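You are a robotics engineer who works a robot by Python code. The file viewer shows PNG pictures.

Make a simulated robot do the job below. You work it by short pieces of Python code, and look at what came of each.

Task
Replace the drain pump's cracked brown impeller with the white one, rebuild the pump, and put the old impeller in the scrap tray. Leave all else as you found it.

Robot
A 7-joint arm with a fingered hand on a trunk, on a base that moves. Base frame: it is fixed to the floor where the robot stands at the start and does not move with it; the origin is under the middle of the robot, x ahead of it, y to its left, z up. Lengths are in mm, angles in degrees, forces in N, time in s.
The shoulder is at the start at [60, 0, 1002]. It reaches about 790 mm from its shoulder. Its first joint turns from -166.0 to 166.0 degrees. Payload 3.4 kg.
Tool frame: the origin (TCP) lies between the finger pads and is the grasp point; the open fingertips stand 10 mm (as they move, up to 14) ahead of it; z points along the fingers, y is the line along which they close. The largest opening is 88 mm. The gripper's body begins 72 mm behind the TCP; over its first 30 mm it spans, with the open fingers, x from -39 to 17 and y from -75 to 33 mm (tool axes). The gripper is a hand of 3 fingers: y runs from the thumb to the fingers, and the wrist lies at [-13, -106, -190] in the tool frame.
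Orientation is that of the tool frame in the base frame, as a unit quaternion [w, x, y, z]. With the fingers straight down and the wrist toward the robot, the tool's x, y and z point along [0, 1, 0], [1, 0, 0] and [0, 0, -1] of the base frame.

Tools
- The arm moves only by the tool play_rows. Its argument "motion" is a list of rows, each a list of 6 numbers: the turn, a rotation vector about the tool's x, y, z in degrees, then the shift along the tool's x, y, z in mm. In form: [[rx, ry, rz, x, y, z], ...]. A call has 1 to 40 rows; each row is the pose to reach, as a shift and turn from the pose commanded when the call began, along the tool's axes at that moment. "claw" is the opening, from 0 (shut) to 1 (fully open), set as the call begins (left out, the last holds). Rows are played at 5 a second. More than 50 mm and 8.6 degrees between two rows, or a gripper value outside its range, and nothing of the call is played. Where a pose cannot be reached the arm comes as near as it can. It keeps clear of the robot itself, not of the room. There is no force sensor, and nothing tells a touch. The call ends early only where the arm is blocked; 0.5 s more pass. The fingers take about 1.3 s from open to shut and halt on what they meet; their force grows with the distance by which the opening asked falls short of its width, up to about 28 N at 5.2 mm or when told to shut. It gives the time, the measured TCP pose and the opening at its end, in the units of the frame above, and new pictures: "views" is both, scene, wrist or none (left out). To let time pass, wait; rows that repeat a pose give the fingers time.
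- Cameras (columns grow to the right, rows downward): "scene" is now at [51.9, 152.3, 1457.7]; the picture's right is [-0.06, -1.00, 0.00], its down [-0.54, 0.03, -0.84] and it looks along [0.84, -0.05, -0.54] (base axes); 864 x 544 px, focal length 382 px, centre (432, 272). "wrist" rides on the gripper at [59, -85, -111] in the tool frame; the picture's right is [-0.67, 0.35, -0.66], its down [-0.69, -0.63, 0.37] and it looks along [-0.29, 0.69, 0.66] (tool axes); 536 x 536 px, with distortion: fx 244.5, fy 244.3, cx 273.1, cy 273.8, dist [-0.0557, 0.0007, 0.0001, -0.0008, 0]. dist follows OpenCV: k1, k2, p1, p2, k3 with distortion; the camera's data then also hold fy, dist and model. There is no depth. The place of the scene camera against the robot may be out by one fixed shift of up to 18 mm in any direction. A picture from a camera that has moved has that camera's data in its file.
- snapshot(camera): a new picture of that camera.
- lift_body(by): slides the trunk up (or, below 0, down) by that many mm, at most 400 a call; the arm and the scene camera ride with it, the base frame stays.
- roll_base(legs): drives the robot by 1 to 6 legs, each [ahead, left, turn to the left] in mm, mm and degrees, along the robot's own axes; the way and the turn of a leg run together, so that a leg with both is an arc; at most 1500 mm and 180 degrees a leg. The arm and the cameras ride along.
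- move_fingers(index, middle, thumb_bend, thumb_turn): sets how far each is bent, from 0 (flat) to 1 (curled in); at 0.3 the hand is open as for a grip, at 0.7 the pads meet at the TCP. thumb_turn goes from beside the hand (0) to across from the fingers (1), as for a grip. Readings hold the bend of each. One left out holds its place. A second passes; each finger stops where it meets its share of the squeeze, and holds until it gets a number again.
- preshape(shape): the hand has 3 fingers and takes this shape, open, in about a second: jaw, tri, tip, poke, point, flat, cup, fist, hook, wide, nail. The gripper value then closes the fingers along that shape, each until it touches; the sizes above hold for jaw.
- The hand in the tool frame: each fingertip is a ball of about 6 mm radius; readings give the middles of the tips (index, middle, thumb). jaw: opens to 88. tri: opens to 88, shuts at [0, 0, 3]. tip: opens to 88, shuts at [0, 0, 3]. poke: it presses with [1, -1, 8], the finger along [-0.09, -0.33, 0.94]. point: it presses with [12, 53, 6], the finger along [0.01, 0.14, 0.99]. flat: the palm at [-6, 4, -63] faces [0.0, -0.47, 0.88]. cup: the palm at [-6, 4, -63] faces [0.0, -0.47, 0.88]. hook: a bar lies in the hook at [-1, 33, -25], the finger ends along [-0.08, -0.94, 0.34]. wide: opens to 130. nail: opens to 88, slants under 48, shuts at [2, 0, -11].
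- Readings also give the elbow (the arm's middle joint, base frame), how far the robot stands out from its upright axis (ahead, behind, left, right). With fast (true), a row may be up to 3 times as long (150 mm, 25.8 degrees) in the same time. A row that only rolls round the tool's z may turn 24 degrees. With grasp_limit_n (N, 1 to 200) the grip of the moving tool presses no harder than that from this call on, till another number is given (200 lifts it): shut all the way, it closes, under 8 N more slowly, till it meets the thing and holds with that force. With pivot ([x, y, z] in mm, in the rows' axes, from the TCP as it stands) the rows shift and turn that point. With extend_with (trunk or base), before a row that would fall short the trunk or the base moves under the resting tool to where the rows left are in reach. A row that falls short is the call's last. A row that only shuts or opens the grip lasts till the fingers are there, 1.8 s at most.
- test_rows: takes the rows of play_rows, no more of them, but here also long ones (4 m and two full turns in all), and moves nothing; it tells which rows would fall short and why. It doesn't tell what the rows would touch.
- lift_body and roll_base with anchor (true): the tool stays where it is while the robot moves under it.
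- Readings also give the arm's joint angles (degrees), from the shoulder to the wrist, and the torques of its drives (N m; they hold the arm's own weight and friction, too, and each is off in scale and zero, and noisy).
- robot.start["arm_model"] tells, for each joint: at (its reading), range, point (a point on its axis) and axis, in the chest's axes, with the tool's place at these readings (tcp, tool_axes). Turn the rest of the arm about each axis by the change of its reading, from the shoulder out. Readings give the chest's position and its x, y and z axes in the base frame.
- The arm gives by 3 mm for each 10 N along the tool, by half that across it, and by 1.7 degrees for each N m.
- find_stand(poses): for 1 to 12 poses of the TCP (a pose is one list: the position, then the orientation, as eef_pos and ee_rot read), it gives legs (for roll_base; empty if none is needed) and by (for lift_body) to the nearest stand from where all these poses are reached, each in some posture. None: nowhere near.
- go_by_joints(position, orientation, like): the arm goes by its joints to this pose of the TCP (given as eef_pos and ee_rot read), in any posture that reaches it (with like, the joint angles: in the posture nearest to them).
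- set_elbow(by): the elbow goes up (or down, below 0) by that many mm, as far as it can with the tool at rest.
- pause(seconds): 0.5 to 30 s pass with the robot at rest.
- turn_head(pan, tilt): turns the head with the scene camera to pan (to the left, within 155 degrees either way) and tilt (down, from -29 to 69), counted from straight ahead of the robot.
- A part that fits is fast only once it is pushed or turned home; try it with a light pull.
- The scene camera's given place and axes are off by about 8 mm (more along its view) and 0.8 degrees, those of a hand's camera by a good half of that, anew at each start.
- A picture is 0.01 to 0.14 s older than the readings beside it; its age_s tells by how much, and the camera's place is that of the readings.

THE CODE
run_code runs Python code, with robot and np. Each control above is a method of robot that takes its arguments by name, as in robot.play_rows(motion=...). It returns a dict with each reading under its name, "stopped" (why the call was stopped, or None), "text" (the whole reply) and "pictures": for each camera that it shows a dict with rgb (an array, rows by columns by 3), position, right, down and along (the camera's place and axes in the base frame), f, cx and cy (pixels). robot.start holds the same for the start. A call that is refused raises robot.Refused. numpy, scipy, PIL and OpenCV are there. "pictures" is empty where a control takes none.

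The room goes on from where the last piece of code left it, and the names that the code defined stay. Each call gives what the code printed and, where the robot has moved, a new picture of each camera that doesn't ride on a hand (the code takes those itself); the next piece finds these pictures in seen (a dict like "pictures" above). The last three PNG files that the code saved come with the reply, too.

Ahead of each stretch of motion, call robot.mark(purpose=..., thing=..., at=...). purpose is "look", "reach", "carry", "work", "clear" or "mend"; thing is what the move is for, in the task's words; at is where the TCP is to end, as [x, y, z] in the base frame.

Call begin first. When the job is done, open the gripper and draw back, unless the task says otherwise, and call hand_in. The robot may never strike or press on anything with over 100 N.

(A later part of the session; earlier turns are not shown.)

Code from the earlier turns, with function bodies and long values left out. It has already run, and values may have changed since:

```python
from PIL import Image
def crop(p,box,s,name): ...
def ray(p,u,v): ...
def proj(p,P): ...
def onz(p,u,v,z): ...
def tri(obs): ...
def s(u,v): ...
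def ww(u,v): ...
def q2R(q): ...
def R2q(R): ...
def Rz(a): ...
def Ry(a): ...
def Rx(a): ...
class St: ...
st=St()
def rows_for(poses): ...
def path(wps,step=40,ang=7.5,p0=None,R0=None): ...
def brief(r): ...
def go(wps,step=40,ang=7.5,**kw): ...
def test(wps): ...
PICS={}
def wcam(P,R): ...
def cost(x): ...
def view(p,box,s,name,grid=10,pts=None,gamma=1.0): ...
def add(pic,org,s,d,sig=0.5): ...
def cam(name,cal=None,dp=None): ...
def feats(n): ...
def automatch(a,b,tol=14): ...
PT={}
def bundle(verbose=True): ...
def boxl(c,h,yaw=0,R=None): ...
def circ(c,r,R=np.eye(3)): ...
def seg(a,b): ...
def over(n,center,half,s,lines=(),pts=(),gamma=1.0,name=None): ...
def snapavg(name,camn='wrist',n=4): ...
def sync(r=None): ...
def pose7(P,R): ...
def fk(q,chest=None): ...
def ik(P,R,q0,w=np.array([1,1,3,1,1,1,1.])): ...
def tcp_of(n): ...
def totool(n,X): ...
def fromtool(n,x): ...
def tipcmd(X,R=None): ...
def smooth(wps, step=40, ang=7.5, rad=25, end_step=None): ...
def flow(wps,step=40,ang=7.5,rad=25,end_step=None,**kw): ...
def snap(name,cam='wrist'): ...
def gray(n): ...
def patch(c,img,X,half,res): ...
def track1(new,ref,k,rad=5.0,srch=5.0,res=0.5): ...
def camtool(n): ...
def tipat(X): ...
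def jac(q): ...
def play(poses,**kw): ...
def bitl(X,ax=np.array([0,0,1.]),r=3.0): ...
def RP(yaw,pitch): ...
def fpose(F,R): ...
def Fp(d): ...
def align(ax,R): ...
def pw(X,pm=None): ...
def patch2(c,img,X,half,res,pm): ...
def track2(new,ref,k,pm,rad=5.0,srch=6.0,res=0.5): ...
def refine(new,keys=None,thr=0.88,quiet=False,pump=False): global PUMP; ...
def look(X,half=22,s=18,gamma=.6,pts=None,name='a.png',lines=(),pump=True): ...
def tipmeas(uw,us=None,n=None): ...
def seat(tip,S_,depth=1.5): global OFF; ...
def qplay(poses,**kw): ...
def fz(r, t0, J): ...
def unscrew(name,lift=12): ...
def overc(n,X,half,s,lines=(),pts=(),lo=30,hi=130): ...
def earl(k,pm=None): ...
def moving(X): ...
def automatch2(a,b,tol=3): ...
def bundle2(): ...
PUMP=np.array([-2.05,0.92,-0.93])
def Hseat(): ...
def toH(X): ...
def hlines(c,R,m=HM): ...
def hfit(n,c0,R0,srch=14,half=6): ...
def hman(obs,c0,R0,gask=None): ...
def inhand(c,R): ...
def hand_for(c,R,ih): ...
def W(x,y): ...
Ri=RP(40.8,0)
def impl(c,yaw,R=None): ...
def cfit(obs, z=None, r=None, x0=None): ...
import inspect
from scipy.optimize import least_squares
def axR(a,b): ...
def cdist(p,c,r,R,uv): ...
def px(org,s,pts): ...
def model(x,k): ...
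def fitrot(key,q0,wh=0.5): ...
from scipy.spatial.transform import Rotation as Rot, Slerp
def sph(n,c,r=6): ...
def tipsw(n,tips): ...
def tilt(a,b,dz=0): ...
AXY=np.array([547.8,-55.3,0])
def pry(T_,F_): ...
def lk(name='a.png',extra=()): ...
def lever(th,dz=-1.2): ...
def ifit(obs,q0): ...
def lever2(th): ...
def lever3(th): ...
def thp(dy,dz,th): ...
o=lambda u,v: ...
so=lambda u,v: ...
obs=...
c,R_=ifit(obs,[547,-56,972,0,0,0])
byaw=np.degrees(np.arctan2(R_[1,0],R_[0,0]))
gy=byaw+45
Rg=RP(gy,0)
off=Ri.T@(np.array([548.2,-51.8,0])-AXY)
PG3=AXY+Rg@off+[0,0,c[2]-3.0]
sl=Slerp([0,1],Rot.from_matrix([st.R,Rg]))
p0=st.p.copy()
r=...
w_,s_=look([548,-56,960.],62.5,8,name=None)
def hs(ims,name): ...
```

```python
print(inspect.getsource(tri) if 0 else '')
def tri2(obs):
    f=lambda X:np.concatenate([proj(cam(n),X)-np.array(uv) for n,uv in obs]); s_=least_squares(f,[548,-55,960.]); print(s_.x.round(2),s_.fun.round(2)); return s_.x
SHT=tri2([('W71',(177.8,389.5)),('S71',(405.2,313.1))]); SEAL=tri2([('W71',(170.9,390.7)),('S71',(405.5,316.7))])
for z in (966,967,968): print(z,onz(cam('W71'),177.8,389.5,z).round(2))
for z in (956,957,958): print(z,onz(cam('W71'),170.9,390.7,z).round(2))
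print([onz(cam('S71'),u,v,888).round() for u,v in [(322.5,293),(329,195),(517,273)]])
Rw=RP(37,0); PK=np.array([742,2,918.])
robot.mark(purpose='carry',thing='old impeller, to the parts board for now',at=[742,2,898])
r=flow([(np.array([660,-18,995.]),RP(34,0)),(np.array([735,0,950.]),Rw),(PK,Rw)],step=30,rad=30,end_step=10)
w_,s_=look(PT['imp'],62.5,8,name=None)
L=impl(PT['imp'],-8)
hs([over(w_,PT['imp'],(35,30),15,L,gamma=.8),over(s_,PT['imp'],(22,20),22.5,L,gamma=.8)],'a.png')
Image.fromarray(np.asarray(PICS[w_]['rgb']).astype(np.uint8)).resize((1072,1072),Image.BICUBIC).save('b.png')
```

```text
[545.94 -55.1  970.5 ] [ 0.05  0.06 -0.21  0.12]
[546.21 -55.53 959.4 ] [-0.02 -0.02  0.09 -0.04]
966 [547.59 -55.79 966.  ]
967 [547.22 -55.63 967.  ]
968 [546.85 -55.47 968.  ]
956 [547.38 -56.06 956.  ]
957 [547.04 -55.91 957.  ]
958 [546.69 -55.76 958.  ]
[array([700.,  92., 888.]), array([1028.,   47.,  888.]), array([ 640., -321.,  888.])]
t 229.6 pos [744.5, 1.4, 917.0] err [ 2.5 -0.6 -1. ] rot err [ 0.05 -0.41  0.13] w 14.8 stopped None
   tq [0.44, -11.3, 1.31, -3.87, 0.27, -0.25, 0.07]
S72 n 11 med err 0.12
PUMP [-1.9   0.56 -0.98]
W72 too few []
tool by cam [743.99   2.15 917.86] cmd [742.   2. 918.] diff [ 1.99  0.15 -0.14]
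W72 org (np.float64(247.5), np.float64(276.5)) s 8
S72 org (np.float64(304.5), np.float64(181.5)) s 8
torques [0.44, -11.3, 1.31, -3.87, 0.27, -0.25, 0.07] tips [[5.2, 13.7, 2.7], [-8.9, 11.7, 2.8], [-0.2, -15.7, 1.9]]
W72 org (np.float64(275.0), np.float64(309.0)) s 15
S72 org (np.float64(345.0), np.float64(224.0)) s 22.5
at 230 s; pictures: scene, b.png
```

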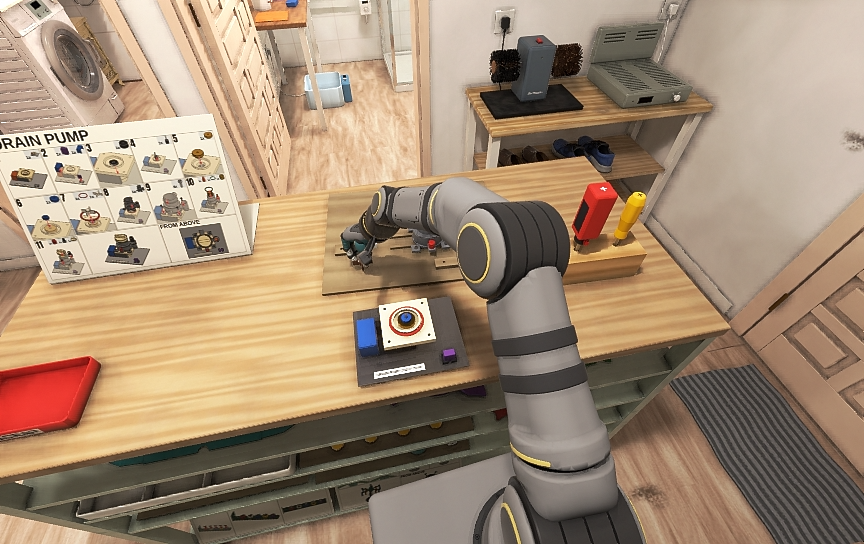

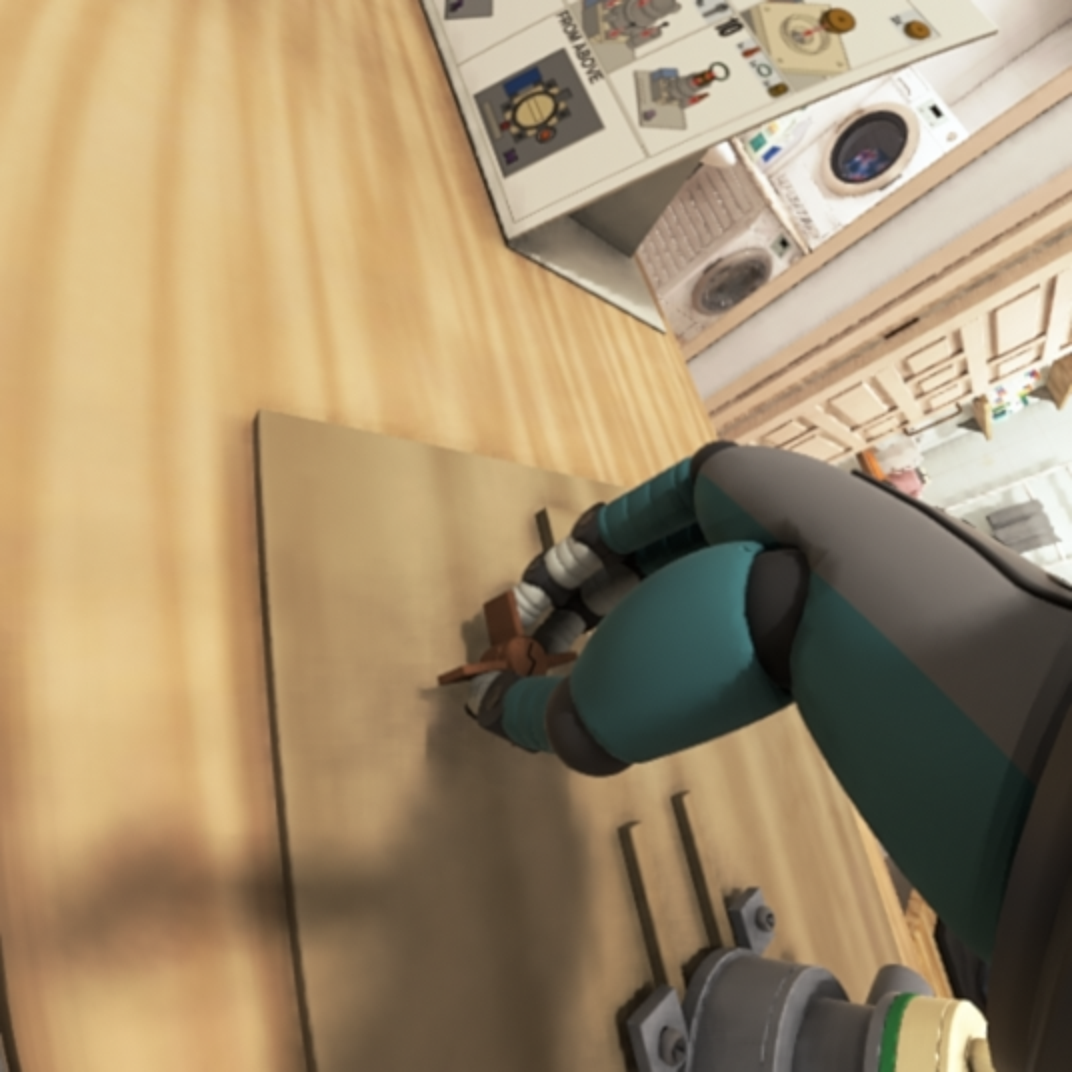

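```python
tb=np.array(st.last['joint torques'])
r=qplay([(np.array([742,2,z]),Rw) for z in (911,905,901,898.5)]); J=jac(r['joint angles']); f=fz(r,tb,J); print('fz',f,r['eef_pos'])
z=898.5
while f<1.5 and z>895:
    z-=1.5; r=qplay([(np.array([742,2,z]),Rw)]); f=fz(r,tb,J); print(z,'fz',f,r['eef_pos'])
snapavg('_t'); over('_t',(255,325),(50,45),9,gamma=.6,name='c.png')
ZPARK=z
```

```text
fz 0.2533503623044904 [743.8, 2.2, 898.7]
897.0 fz 2.42845663631302 [744.7, 2.6, 898.0]
_t org (np.int64(205), np.int64(280)) s 9
at 232 s; pictures: scene, c.png
```

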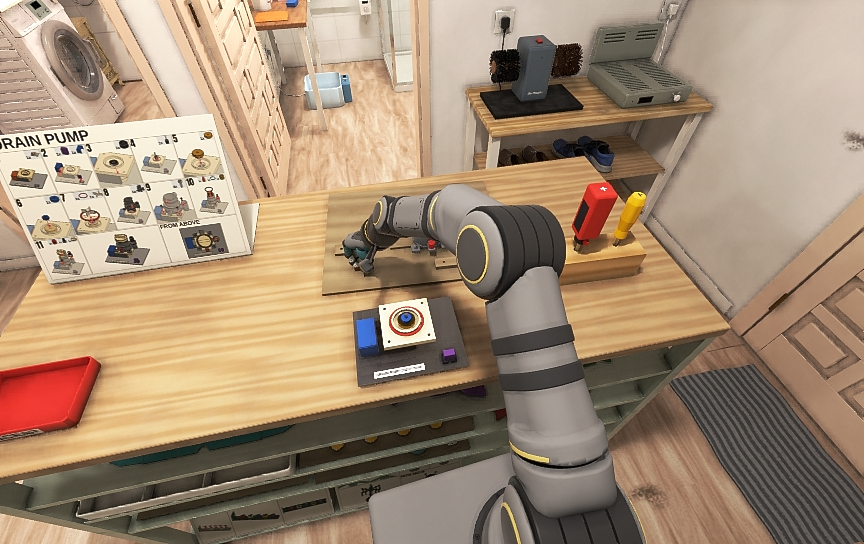

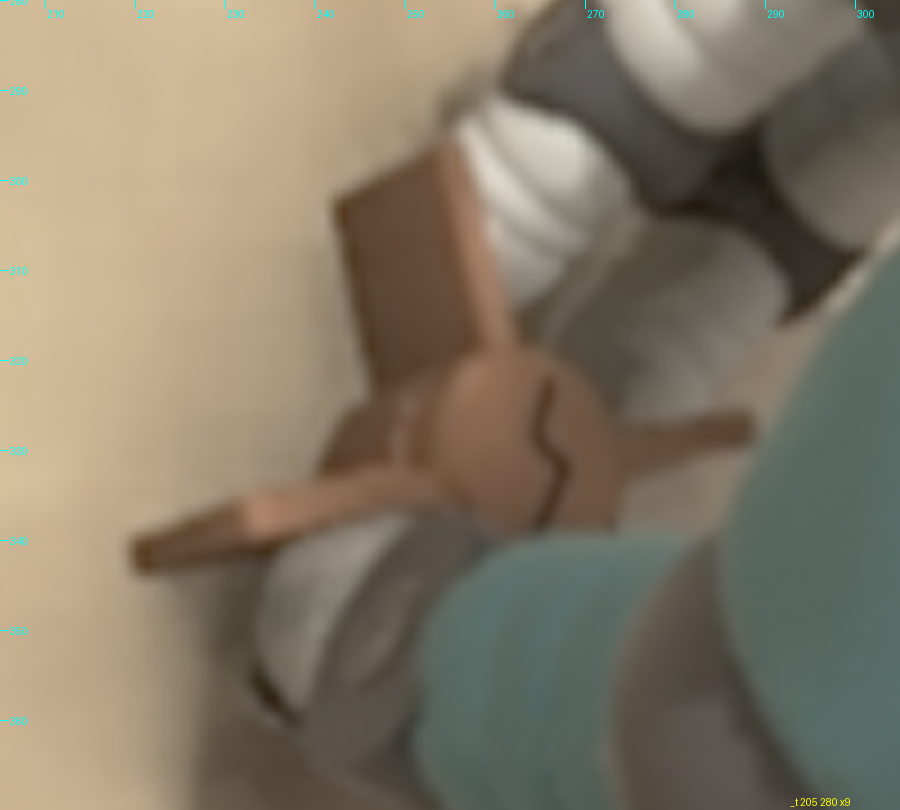

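```python
PARK=np.array([742,2,898.]); 
PW=np.r_[PT['imp'][:2],0]+Rw@off+[-0.5,0,920]
robot.mark(purpose='reach',thing='white impeller',at=[PW[0],PW[1],898.5])
r=play([(np.array([742,2,898.]),Rw),(np.array([742,2,899.]),Rw),(np.array([742,2,906.]),Rw),(np.array([743,1.5,917.]),Rw),(np.array([755,-2,927.]),Rw),(np.array([778,-9,930.]),Rw),(PW+[-6,2,7],Rw),(PW,Rw)],claw=0.45)
w_,s_=look(PT['imp'],62.5,8,name=None)
L=impl(PT['imp'],-8)
hs([over(w_,PT['imp'],(40,35),13,L,gamma=.8),over(s_,PT['imp'],(22,20),22.5,L,gamma=.8)],'a.png')
```

```text
t 234.0 pos [805.6, -17.2, 918.8] err [ 1.98 -0.34 -1.2 ] rot err [ 0.1  -0.31  0.18] w 39.2 stopped None
   tq [0.33, -12.3, 1.17, -4.51, 0.37, -0.32, 0.07]
S73 n 13 med err 0.11
PUMP [-1.66  1.18 -1.02]
W73 too few ['hole']
tool by cam [804.55 -17.28 918.12] cmd [803.62 -16.86 920.  ] diff [ 0.93 -0.42 -1.88]
W73 org (np.float64(179.5), np.float64(273.5)) s 8
S73 org (np.float64(304.5), np.float64(181.5)) s 8
torques [0.33, -12.3, 1.17, -4.51, 0.37, -0.32, 0.07] tips [[4.2, 26.2, 3.8], [-8.3, 25.8, 3.0], [-0.3, -26.1, 1.8]]
W73 org (np.float64(202.0), np.float64(301.0)) s 13
S73 org (np.float64(345.0), np.float64(224.0)) s 22.5
at 234 s; pictures: scene
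```

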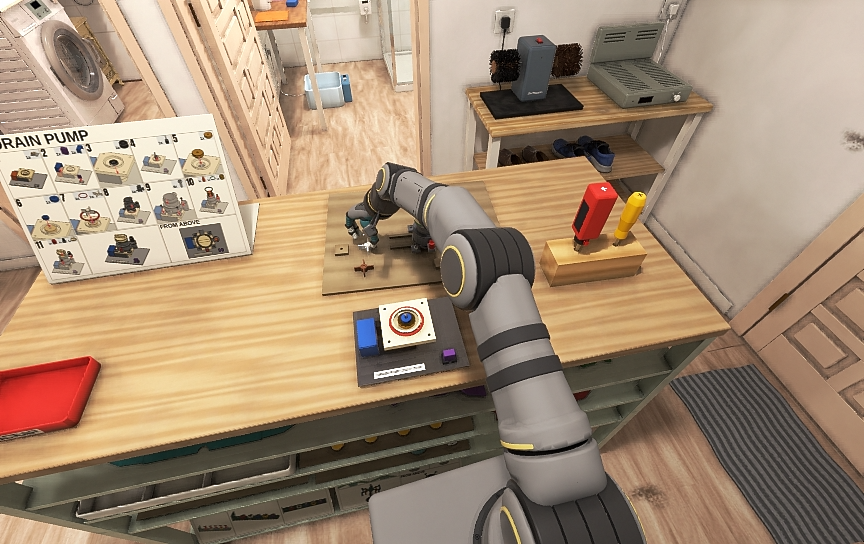

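View /workdir/runs/start0/a.png

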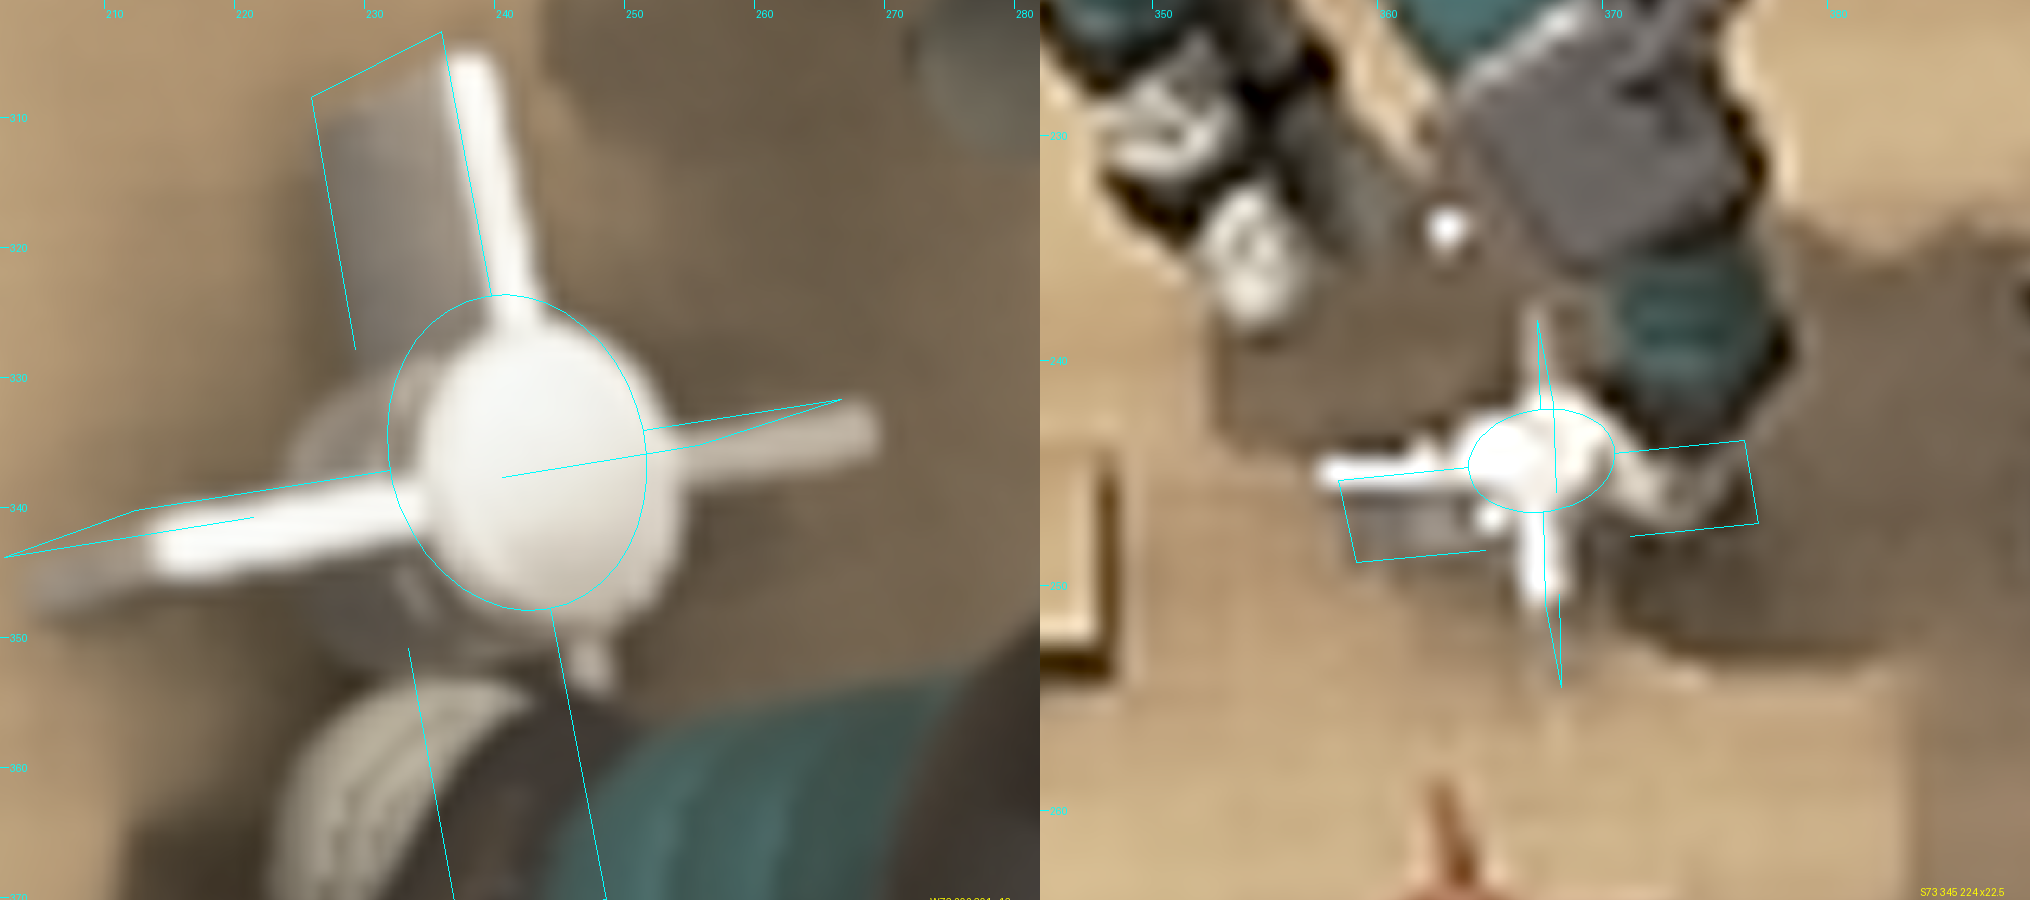

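```python
def intool(n,uv,zt):
    p=cam(n); T_,R_=camtool(n)[:2]; a=onz(p,uv[0],uv[1],900.); o_=np.array(p['position']); d=R_.T@(a-o_); o2=R_.T@(o_-T_); return o2+d*(zt-o2[2])/d[2]
HUBT=intool('_t',(263.1,329.4),-3.5); now=intool('W73',(244.3,337.8),17.0); print(HUBT,now)
PWg=PW+Rw@np.r_[(now-HUBT)[:2],0]; PWg[2]=898.7; print(PWg)
robot.mark(purpose='reach',thing='white impeller',at=PWg.tolist())
r=play([(np.r_[PWg[:2],z],Rw) for z in (913,906,901,898.7)],claw=0.36)
r=qplay([(PWg,Rw)],claw=0.0,grasp_limit_n=4); print(r['fingertips'])
snapavg('Wg'); hs([over('_t',(255,325),(50,45),9,gamma=.6),over('Wg',(255,325),(50,45),9,gamma=.8)],'c.png')
```

```text
[-1.92 -3.3  -3.5 ] [-3.73 -2.91 17.  ]
[805.02 -18.06 898.7 ]
t 235.3 pos [808.2, -18.5, 897.7] err [ 3.18 -0.44 -1.  ] rot err [ 0.05 -0.41  0.13] w 32.4 stopped None
   tq [-0.15, -12.4, 1.01, -4.86, 0.26, -0.27, 0.08]
[[4.6, 12.4, 3.1], [-9.6, 13.1, 3.3], [-0.4, -14.0, 1.9]]
_t org (np.int64(205), np.int64(280)) s 9
Wg org (np.int64(205), np.int64(280)) s 9
at 237 s; pictures: scene, c.png
```

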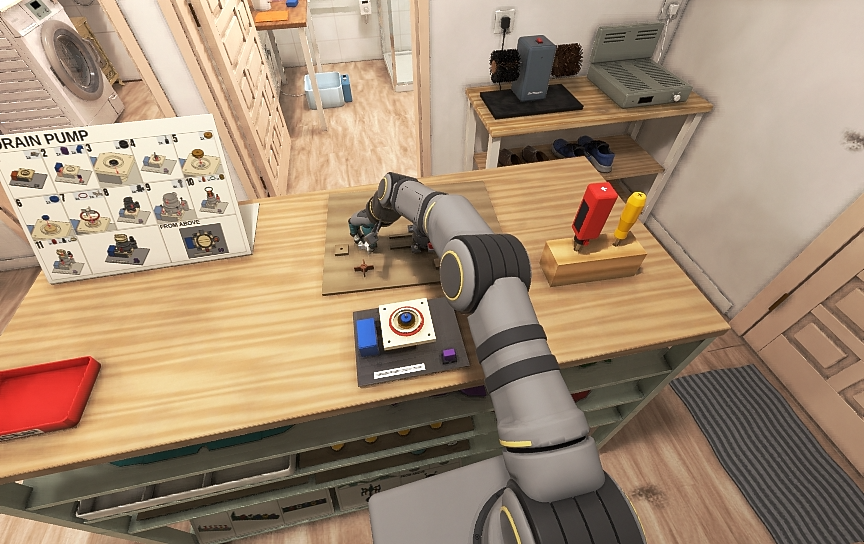

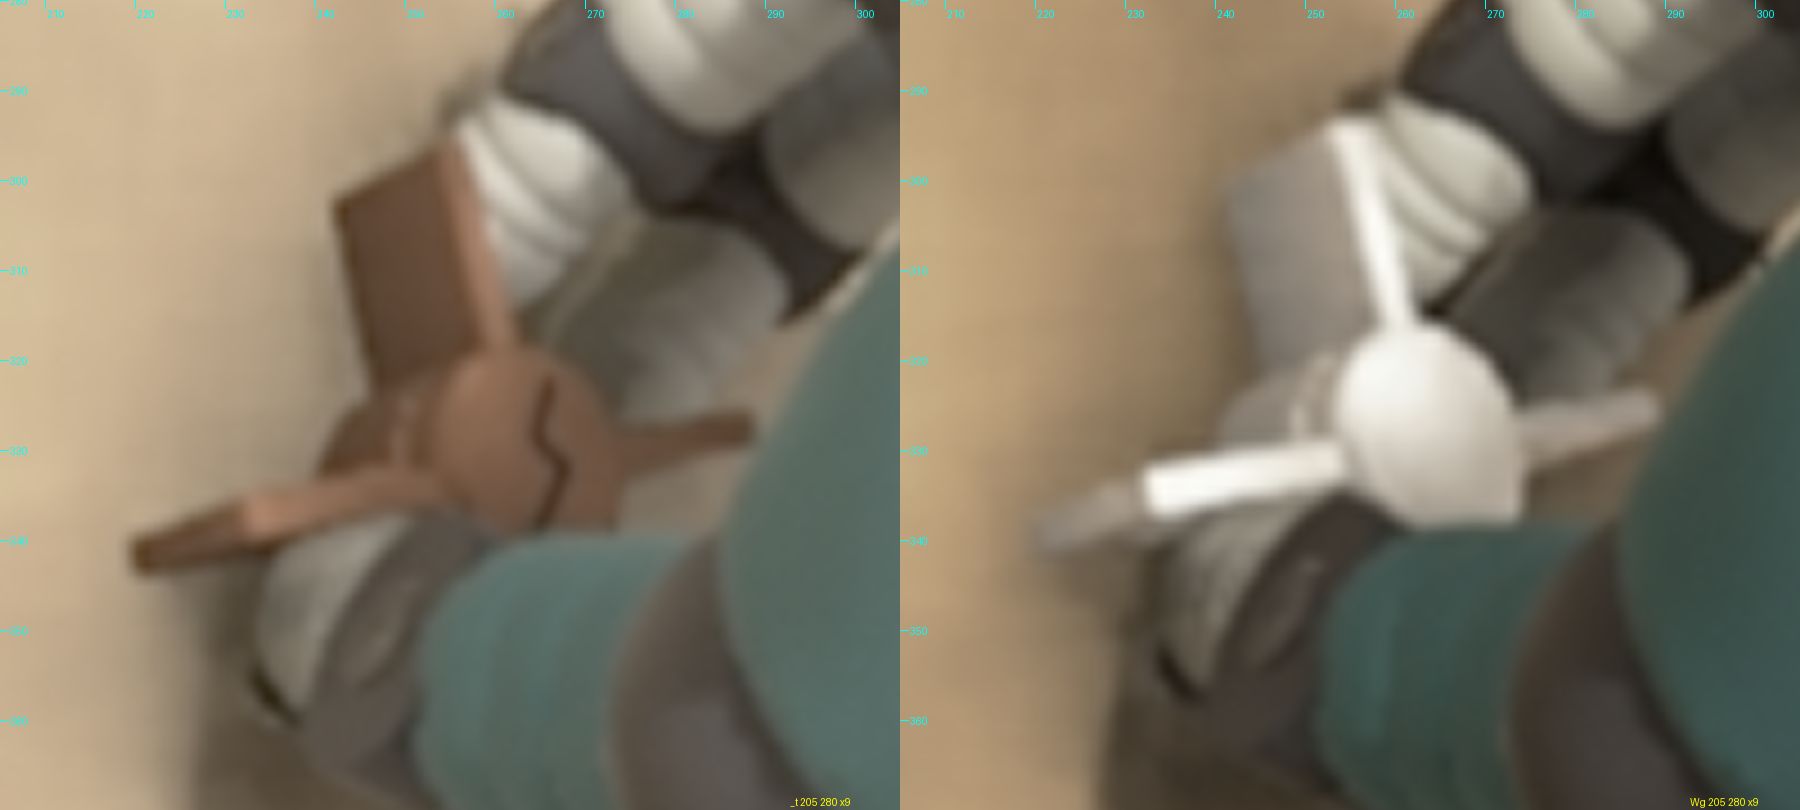

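```python
PH=np.array([546.5,-53.2,981.5])
robot.mark(purpose='carry',thing='white impeller, onto the shaft',at=[546.5,-53.2,967])
r=flow([(PWg+[0,0,10],Rw),(PWg+[-15,-2,50],Rw),(np.array([680,-38,1000.]),RP(39,0)),(np.array([560,-52,1003.]),Ri),(PH+[0,0,9],Ri),(PH,Ri)],step=30,rad=18,end_step=6)
w_,s_=look([548,-56,965.],62.5,8,name=None)
L=circ([547.3,-55.6,967],2.6)+circ([547.2,-55.9,956.5],9)
hs([over(w_,(250,330),(45,42),11,L,gamma=.7),over(s_,(404,311),(18,17),27,L,gamma=.8)],'a.png')
```

```text
t 240.2 pos [548.6, -53.7, 979.9] err [ 2.1 -0.5 -1.6] rot err [-0.1  -0.21 -0.09] w 15.5 stopped None
   tq [-0.1, -3.59, -0.05, -4.09, 0.26, 0.04, 0.11]
S74 n 10 med err 0.19
PUMP [-1.52  1.08 -0.97]
W74 n 12 med err 0.15
tool by cam [547.86 -51.77 980.11] cmd [546.5 -53.2 981.5] diff [ 1.36  1.43 -1.39]
W74 org (np.float64(183.5), np.float64(273.5)) s 8
S74 org (np.float64(343.5), np.float64(251.5)) s 8
torques [-0.1, -3.59, -0.05, -4.09, 0.26, 0.04, 0.11] tips [[4.6, 12.4, 3.1], [-9.6, 13.1, 3.3], [0.3, -14.6, 1.1]]
W74 org (np.int64(205), np.int64(288)) s 11
S74 org (np.int64(386), np.int64(294)) s 27
at 240 s; pictures: scene, a.png
```

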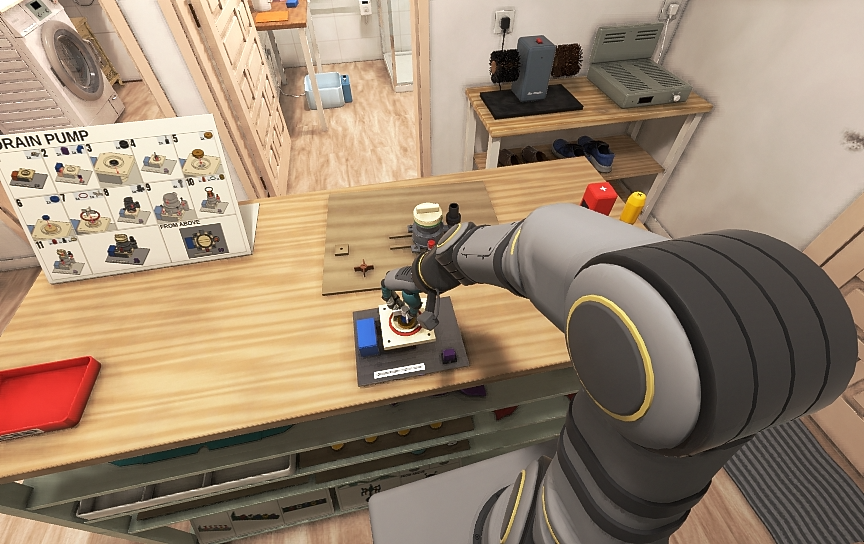

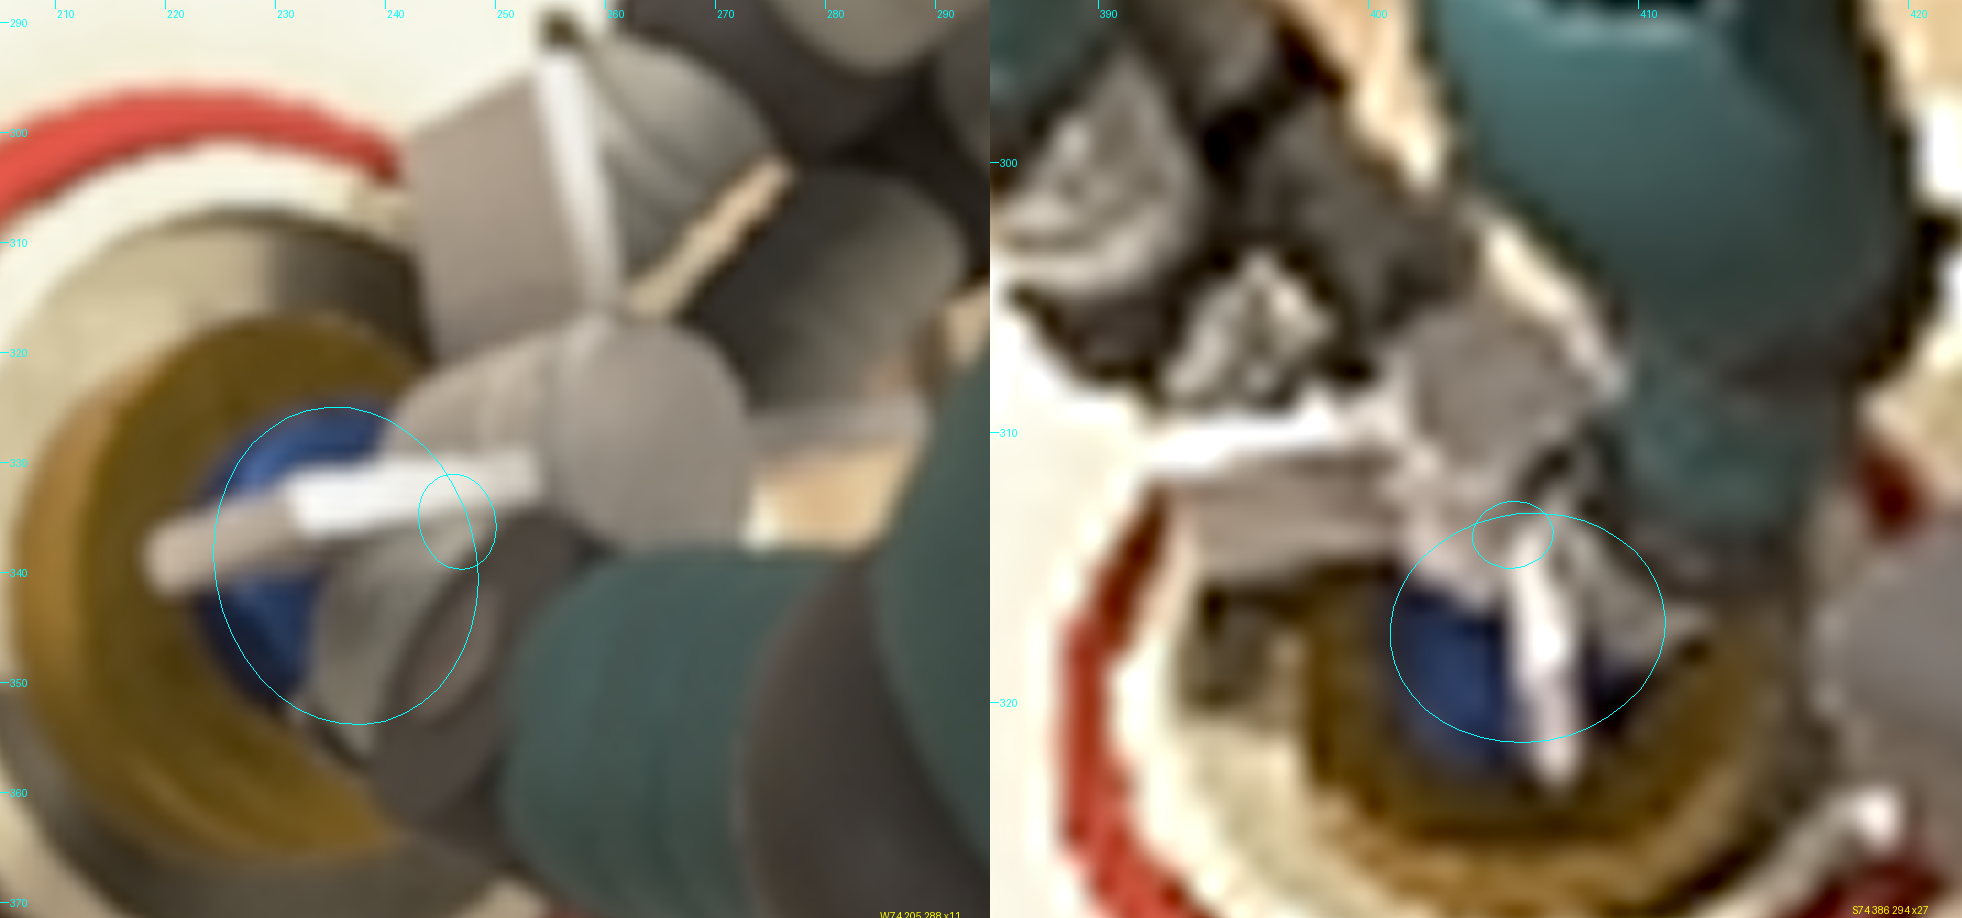

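```python
o=lambda u,v:np.array([205+u/11,288+v/11]); so=lambda u,v:np.array([386+(u-990)/27,294+v/27])
obs=[('W74',(-1.1,20.5,0),o(538,62),1),('W74',(-1.1,20.5,-12),o(405,140),1),('W74',(-20.5,0,0),o(293,505),1),('W74',(-20.5,0,-12),o(148,568),.7),('W74',(20.5,0,0),o(925,420),1),('W74',(0,0,0),o(645,440),.7),
     ('S74',(0,0,0),so(1500,380),.7),('S74',(-20.5,0,0),so(1550,672),.7),('S74',(0,20.5,0),so(1158,445),.7),('S74',(-20.5,0,-12),so(1558,785),.5)]
c,R_=ifit(obs,[547,-56,984,0,0,-4]); print('hub bottom',c-12*R_[:,2])
print('hub top at z',[onz(cam('W74'),*o(645,440),z).round(2) for z in (982.6,983.6,984.6)])
# the cap and seal in this picture
capo=[('W74',(205,288),11,[(92,600),(100,490),(135,405),(200,338),(290,312),(370,330),(105,700),(160,800)])]
cfit(capo,z=952,r=15.5,x0=[547.8,-55.5,952,15.5])
capo=[('W71',(144,362),16.7,[(430,18),(330,40),(170,100),(560,45),(680,140),(770,280),(815,450),(790,620),(720,750),(600,870)])]
cfit(capo,z=952,r=15.5,x0=[547.8,-55.5,952,15.5]); cfit(capo,z=952,x0=[547.8,-55.5,952,15.5]); print(PUMP)
# the old one while still on the shaft
o2=lambda u,v:np.array([190+u/10,293+v/10])
print('old hub top',[onz(cam('W70'),*o2(735,365),z).round(2) for z in (980.2,981.2)])
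```

```text
[544.19 -55.59 986.62   0.09   2.04  -5.08] 0.34
hub bottom [544.17 -56.02 974.63]
hub top at z [array([548.16, -54.66, 982.6 ]), array([547.27, -54.72, 983.6 ]), array([546.38, -54.77, 984.6 ])]
[548.08 -56.18 952.    15.5 ] rms 0.39
[547.1  -55.92 952.    15.5 ] rms 0.27
[546.66 -55.99 952.    15.84] rms 0.22
[-1.52  1.08 -0.97]
old hub top [array([549.41, -55.18, 980.2 ]), array([548.52, -55.08, 981.2 ])]
at 240 s; pictures: none, as the robot has not moved
```

```python
PH2=PH+[1.0,-0.45,0]; tb=np.array(st.last['joint torques'])
r=play([(PH2+[0,0,z],Ri) for z in (-0.5,-2,-3.5,-5,-6.5,-8,-9.5)]); J=jac(r['joint angles']); print('fz',fz(r,tb,J))
w_,s_=look([548,-56,965.],62.5,8,name=None)
AX2=np.array([548.3,-55.2,0])
L=impl(AX2+[0,0,970.5],-4)+circ([548.1,-55.7,952],15.5)
hs([over(w_,(250,330),(45,42),11,L,gamma=.7),over(s_,(404,314),(18,17),27,L,gamma=.8)],'b.png')
```

```text
t 242.1 pos [549.4, -53.7, 971.2] err [ 1.9  -0.05 -0.8 ] rot err [-0.1  -0.21 -0.09] w 15.5 stopped None
   tq [0.23, -3.56, -0.17, -3.28, 0.17, 0.16, 0.03]
fz 2.0390792123248875
S75 n 10 med err 0.17
PUMP [-1.62  1.08 -0.96]
W75 n 12 med err 0.24
tool by cam [549.01 -52.68 971.72] cmd [547.5  -53.65 972.  ] diff [ 1.51  0.97 -0.28]
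W75 org (np.float64(189.5), np.float64(270.5)) s 8
S75 org (np.float64(343.5), np.float64(251.5)) s 8
torques [0.23, -3.56, -0.17, -3.28, 0.17, 0.16, 0.03] tips [[4.6, 12.4, 3.1], [-9.6, 13.1, 3.3], [1.0, -14.3, 2.1]]
W75 org (np.int64(205), np.int64(288)) s 11
S75 org (np.int64(386), np.int64(297)) s 27
at 242 s; pictures: scene, b.png
```

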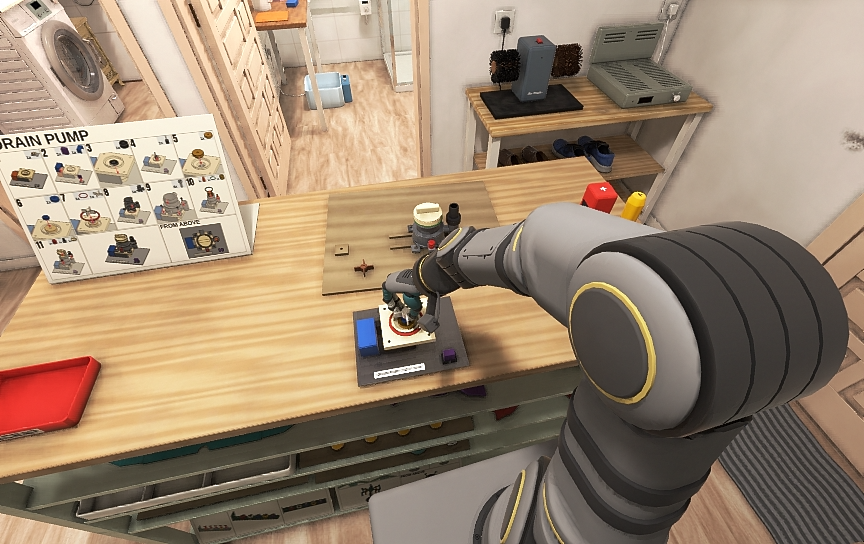

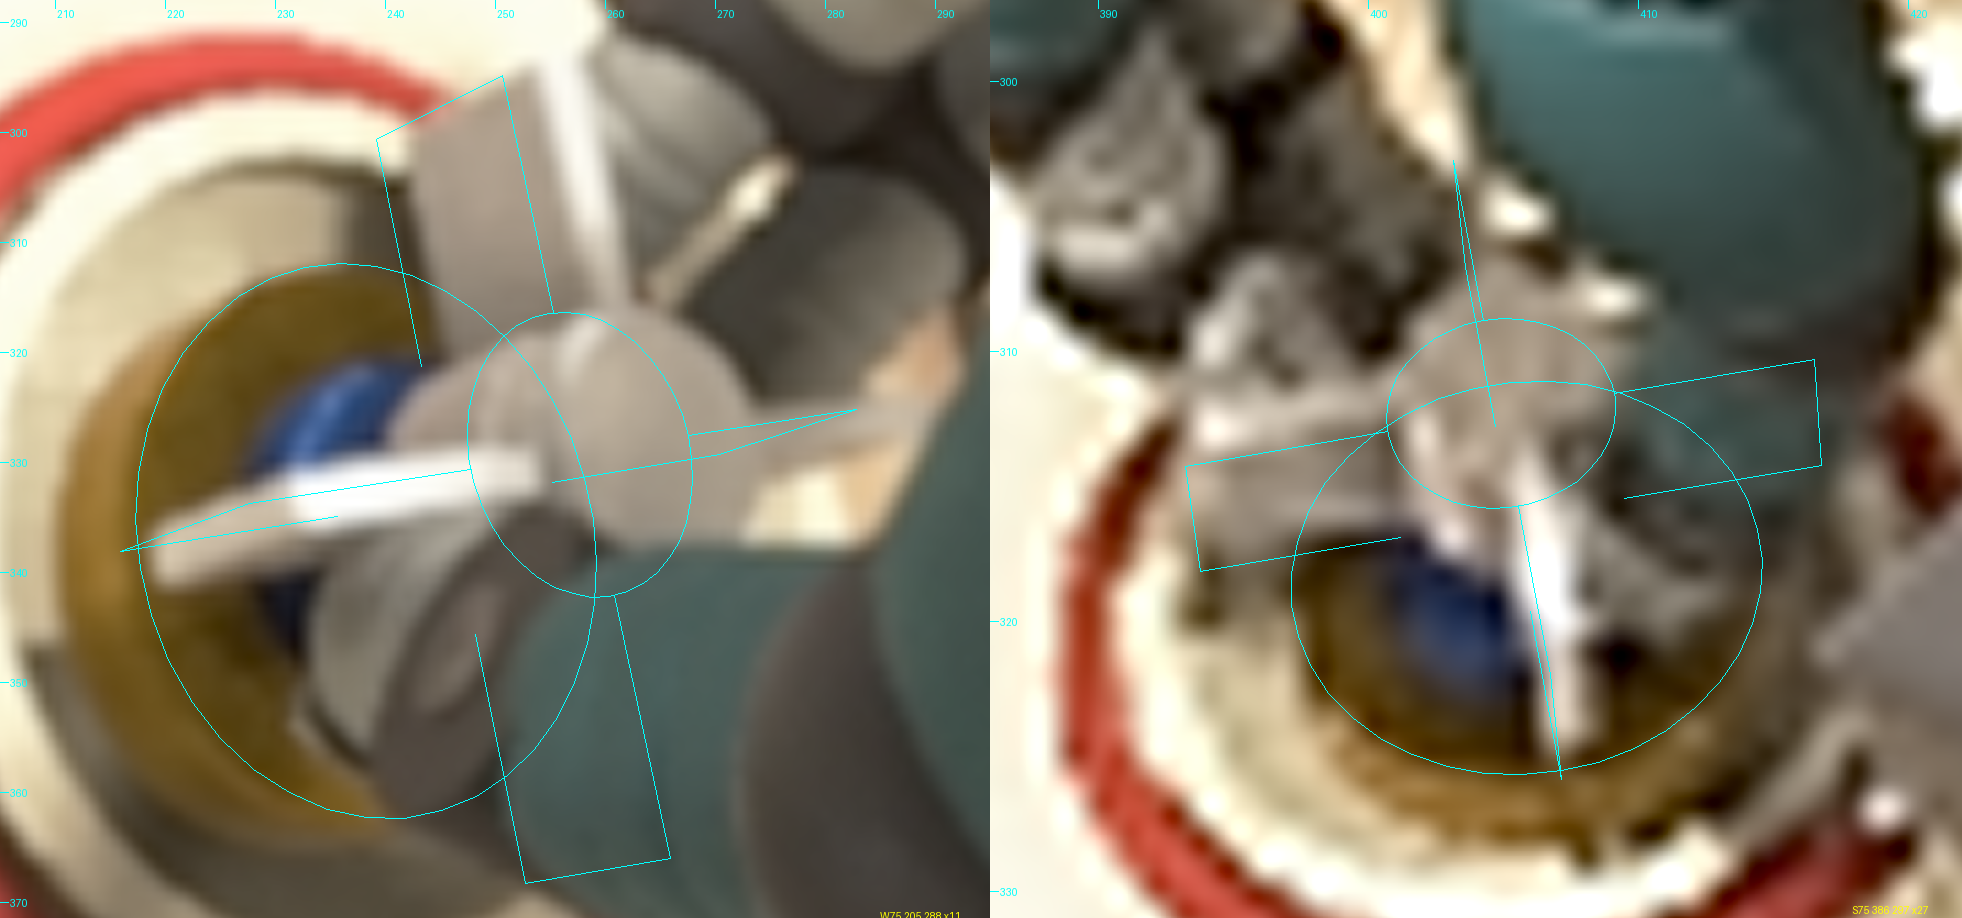

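```python
robot.mark(purpose='work',thing='white impeller, press home',at=[547.5,-53.6,963])
tb=np.array([0.0,-3.85,-0.1,-3.8,0.3,0.05,0.08]); names=[]
for k,zs in enumerate([(971,970,969),(968,967),(966,965),(964,963),(962,961)]):
    kw=dict(claw=0.0,grasp_limit_n=10) if k==1 else {}
    r=qplay([(np.array([547.4,-53.65,z]),Ri) for z in zs],**kw); J=jac(r['joint angles'])
    f=fz(r,tb,J); n='u%d'%zs[-1]; snapavg(n); refine(n,quiet=True); names.append(n)
    print(zs[-1],'fz %.1f'%f,r['eef_pos'],camtool(n)[0].round(2),r['joint torques'])
    if f>15: break
ims=[over(n,[548,-55.5,961.],(38,34),8.5,L,gamma=.7) for n in names]
while len(ims)<6: ims.append(ims[-1]*0)
Image.fromarray(np.vstack([np.hstack(ims[:3]),np.hstack(ims[3:6])])).save('c.png')
```

```text
u969 n 12 med err 0.25
969 fz 1.6 [551.0, -52.8, 969.3] [549.01 -52.58 968.82] [-0.19, -3.29, 0.28, -3.38, 0.28, 0.08, 0.06]
u967 n 13 med err 0.24
967 fz 1.8 [550.9, -54.2, 967.1] [549.16 -52.65 966.91] [0.58, -3.37, -0.42, -3.3, 0.14, -0.16, 0.04]
u965 n 13 med err 0.32
965 fz 5.5 [550.5, -53.3, 966.4] [548.92 -52.94 966.17] [0.67, -2.92, -0.54, -1.99, -0.04, -0.09, 0.02]
u963 n 13 med err 0.28
963 fz 7.7 [550.2, -53.6, 964.8] [549.2  -52.76 964.85] [0.48, -2.29, -0.66, -1.33, -0.21, -0.05, 0.01]
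u961 n 13 med err 0.28
961 fz 11.2 [551.3, -52.9, 964.4] [549.25 -52.52 964.01] [-0.23, -1.38, -0.03, -0.3, -0.45, 0.0, 0.03]
u969 org (np.float64(213.0), np.float64(298.0)) s 8.5
u967 org (np.float64(215.0), np.float64(298.0)) s 8.5
u965 org (np.float64(216.0), np.float64(297.0)) s 8.5
u963 org (np.float64(217.0), np.float64(297.0)) s 8.5
u961 org (np.float64(218.0), np.float64(297.0)) s 8.5
at 246 s; pictures: scene, c.png
```

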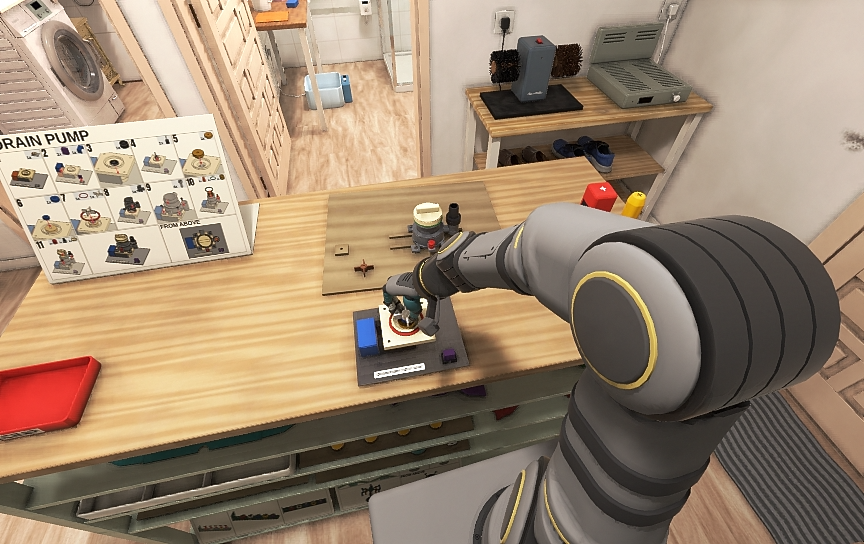

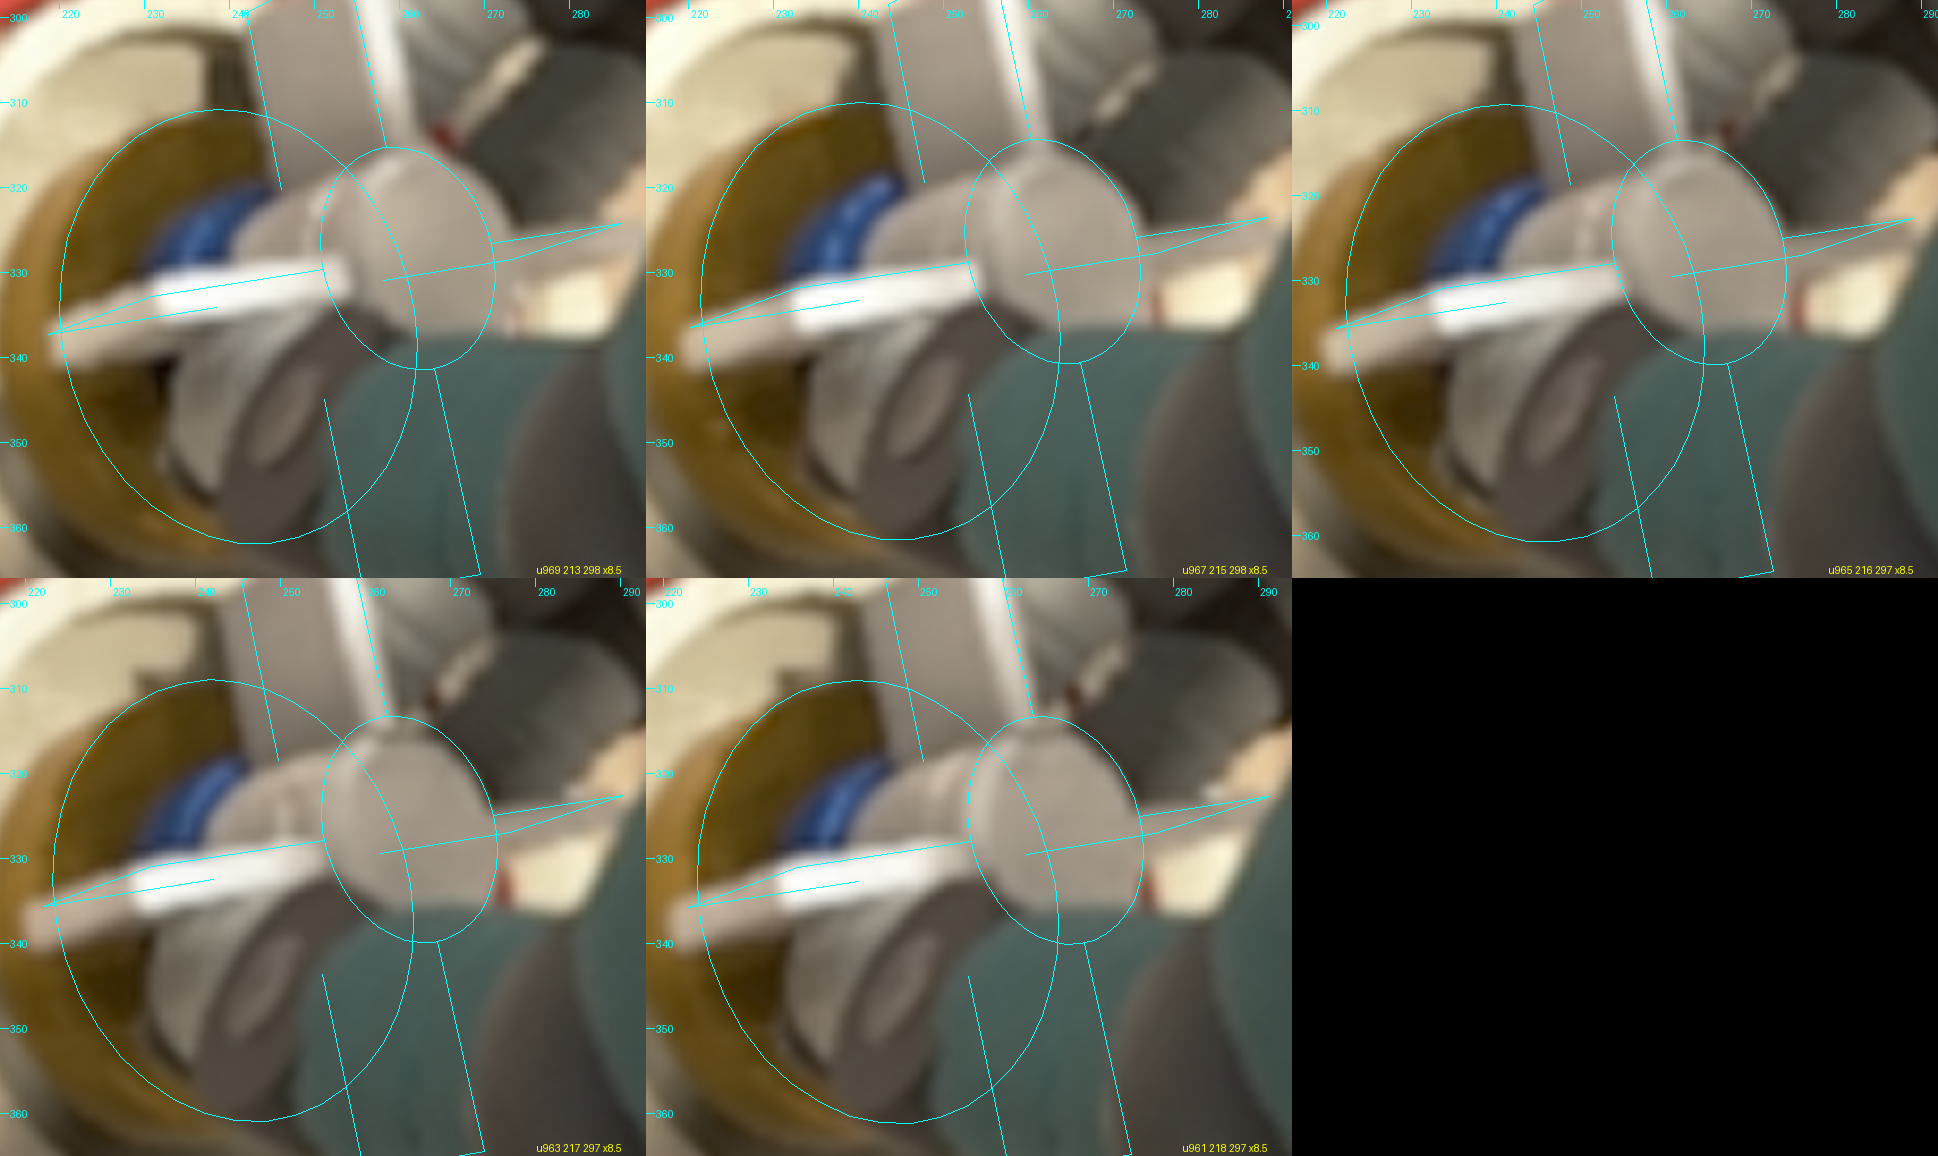

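```python
r=qplay([(np.array([547.4,-53.65,z]),Ri) for z in (959.5,958,958)]); print('fz',fz(r,tb,J),r['eef_pos'])
snapavg('u958'); refine('u958',quiet=True); z0=camtool('u958')[0][2]; print(z0)
robot.mark(purpose='work',thing='white impeller, light pull to check the fit',at=[547.4,-53.6,z0+8])
r=qplay([(np.array([547.4,-53.65,z]),Ri) for z in (961,z0+0.5)])
r=qplay([(np.array([547.4,-53.65,z]),Ri) for z in (z0+1,z0+2.5,z0+4.5,z0+6.5,z0+8.5)],claw=0.0,grasp_limit_n=3)
w_,s_=look([548,-56,965.],62.5,8,name=None)
L2=L+circ([548.1,-55.7,944.5],15.5)
hs([over('u958',[548,-55.5,958.],(45,42),11,L2,gamma=.7),over(w_,[548,-55.5,958.],(45,42),11,L2,gamma=.7)],'a.png')
```

```text
fz 17.244137964148106 [549.5, -53.3, 963.3]
u958 n 13 med err 0.32
963.3995919218042
S76 n 10 med err 0.18
PUMP [-1.59  1.14 -0.97]
W76 n 13 med err 0.2
tool by cam [548.62 -52.43 971.15] cmd [547.4  -53.65 971.9 ] diff [ 1.22  1.22 -0.75]
W76 org (np.float64(190.5), np.float64(270.5)) s 8
S76 org (np.float64(343.5), np.float64(251.5)) s 8
torques [-0.01, -4.44, 0.06, -4.32, 0.29, 0.16, 0.12] tips [[5.1, 11.6, 2.6], [-9.3, 13.5, 2.5], [-0.7, -16.2, 2.2]]
u958 org (np.float64(208.0), np.float64(290.0)) s 11
W76 org (np.float64(201.0), np.float64(292.0)) s 11
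at 249 s; pictures: scene, a.png
```

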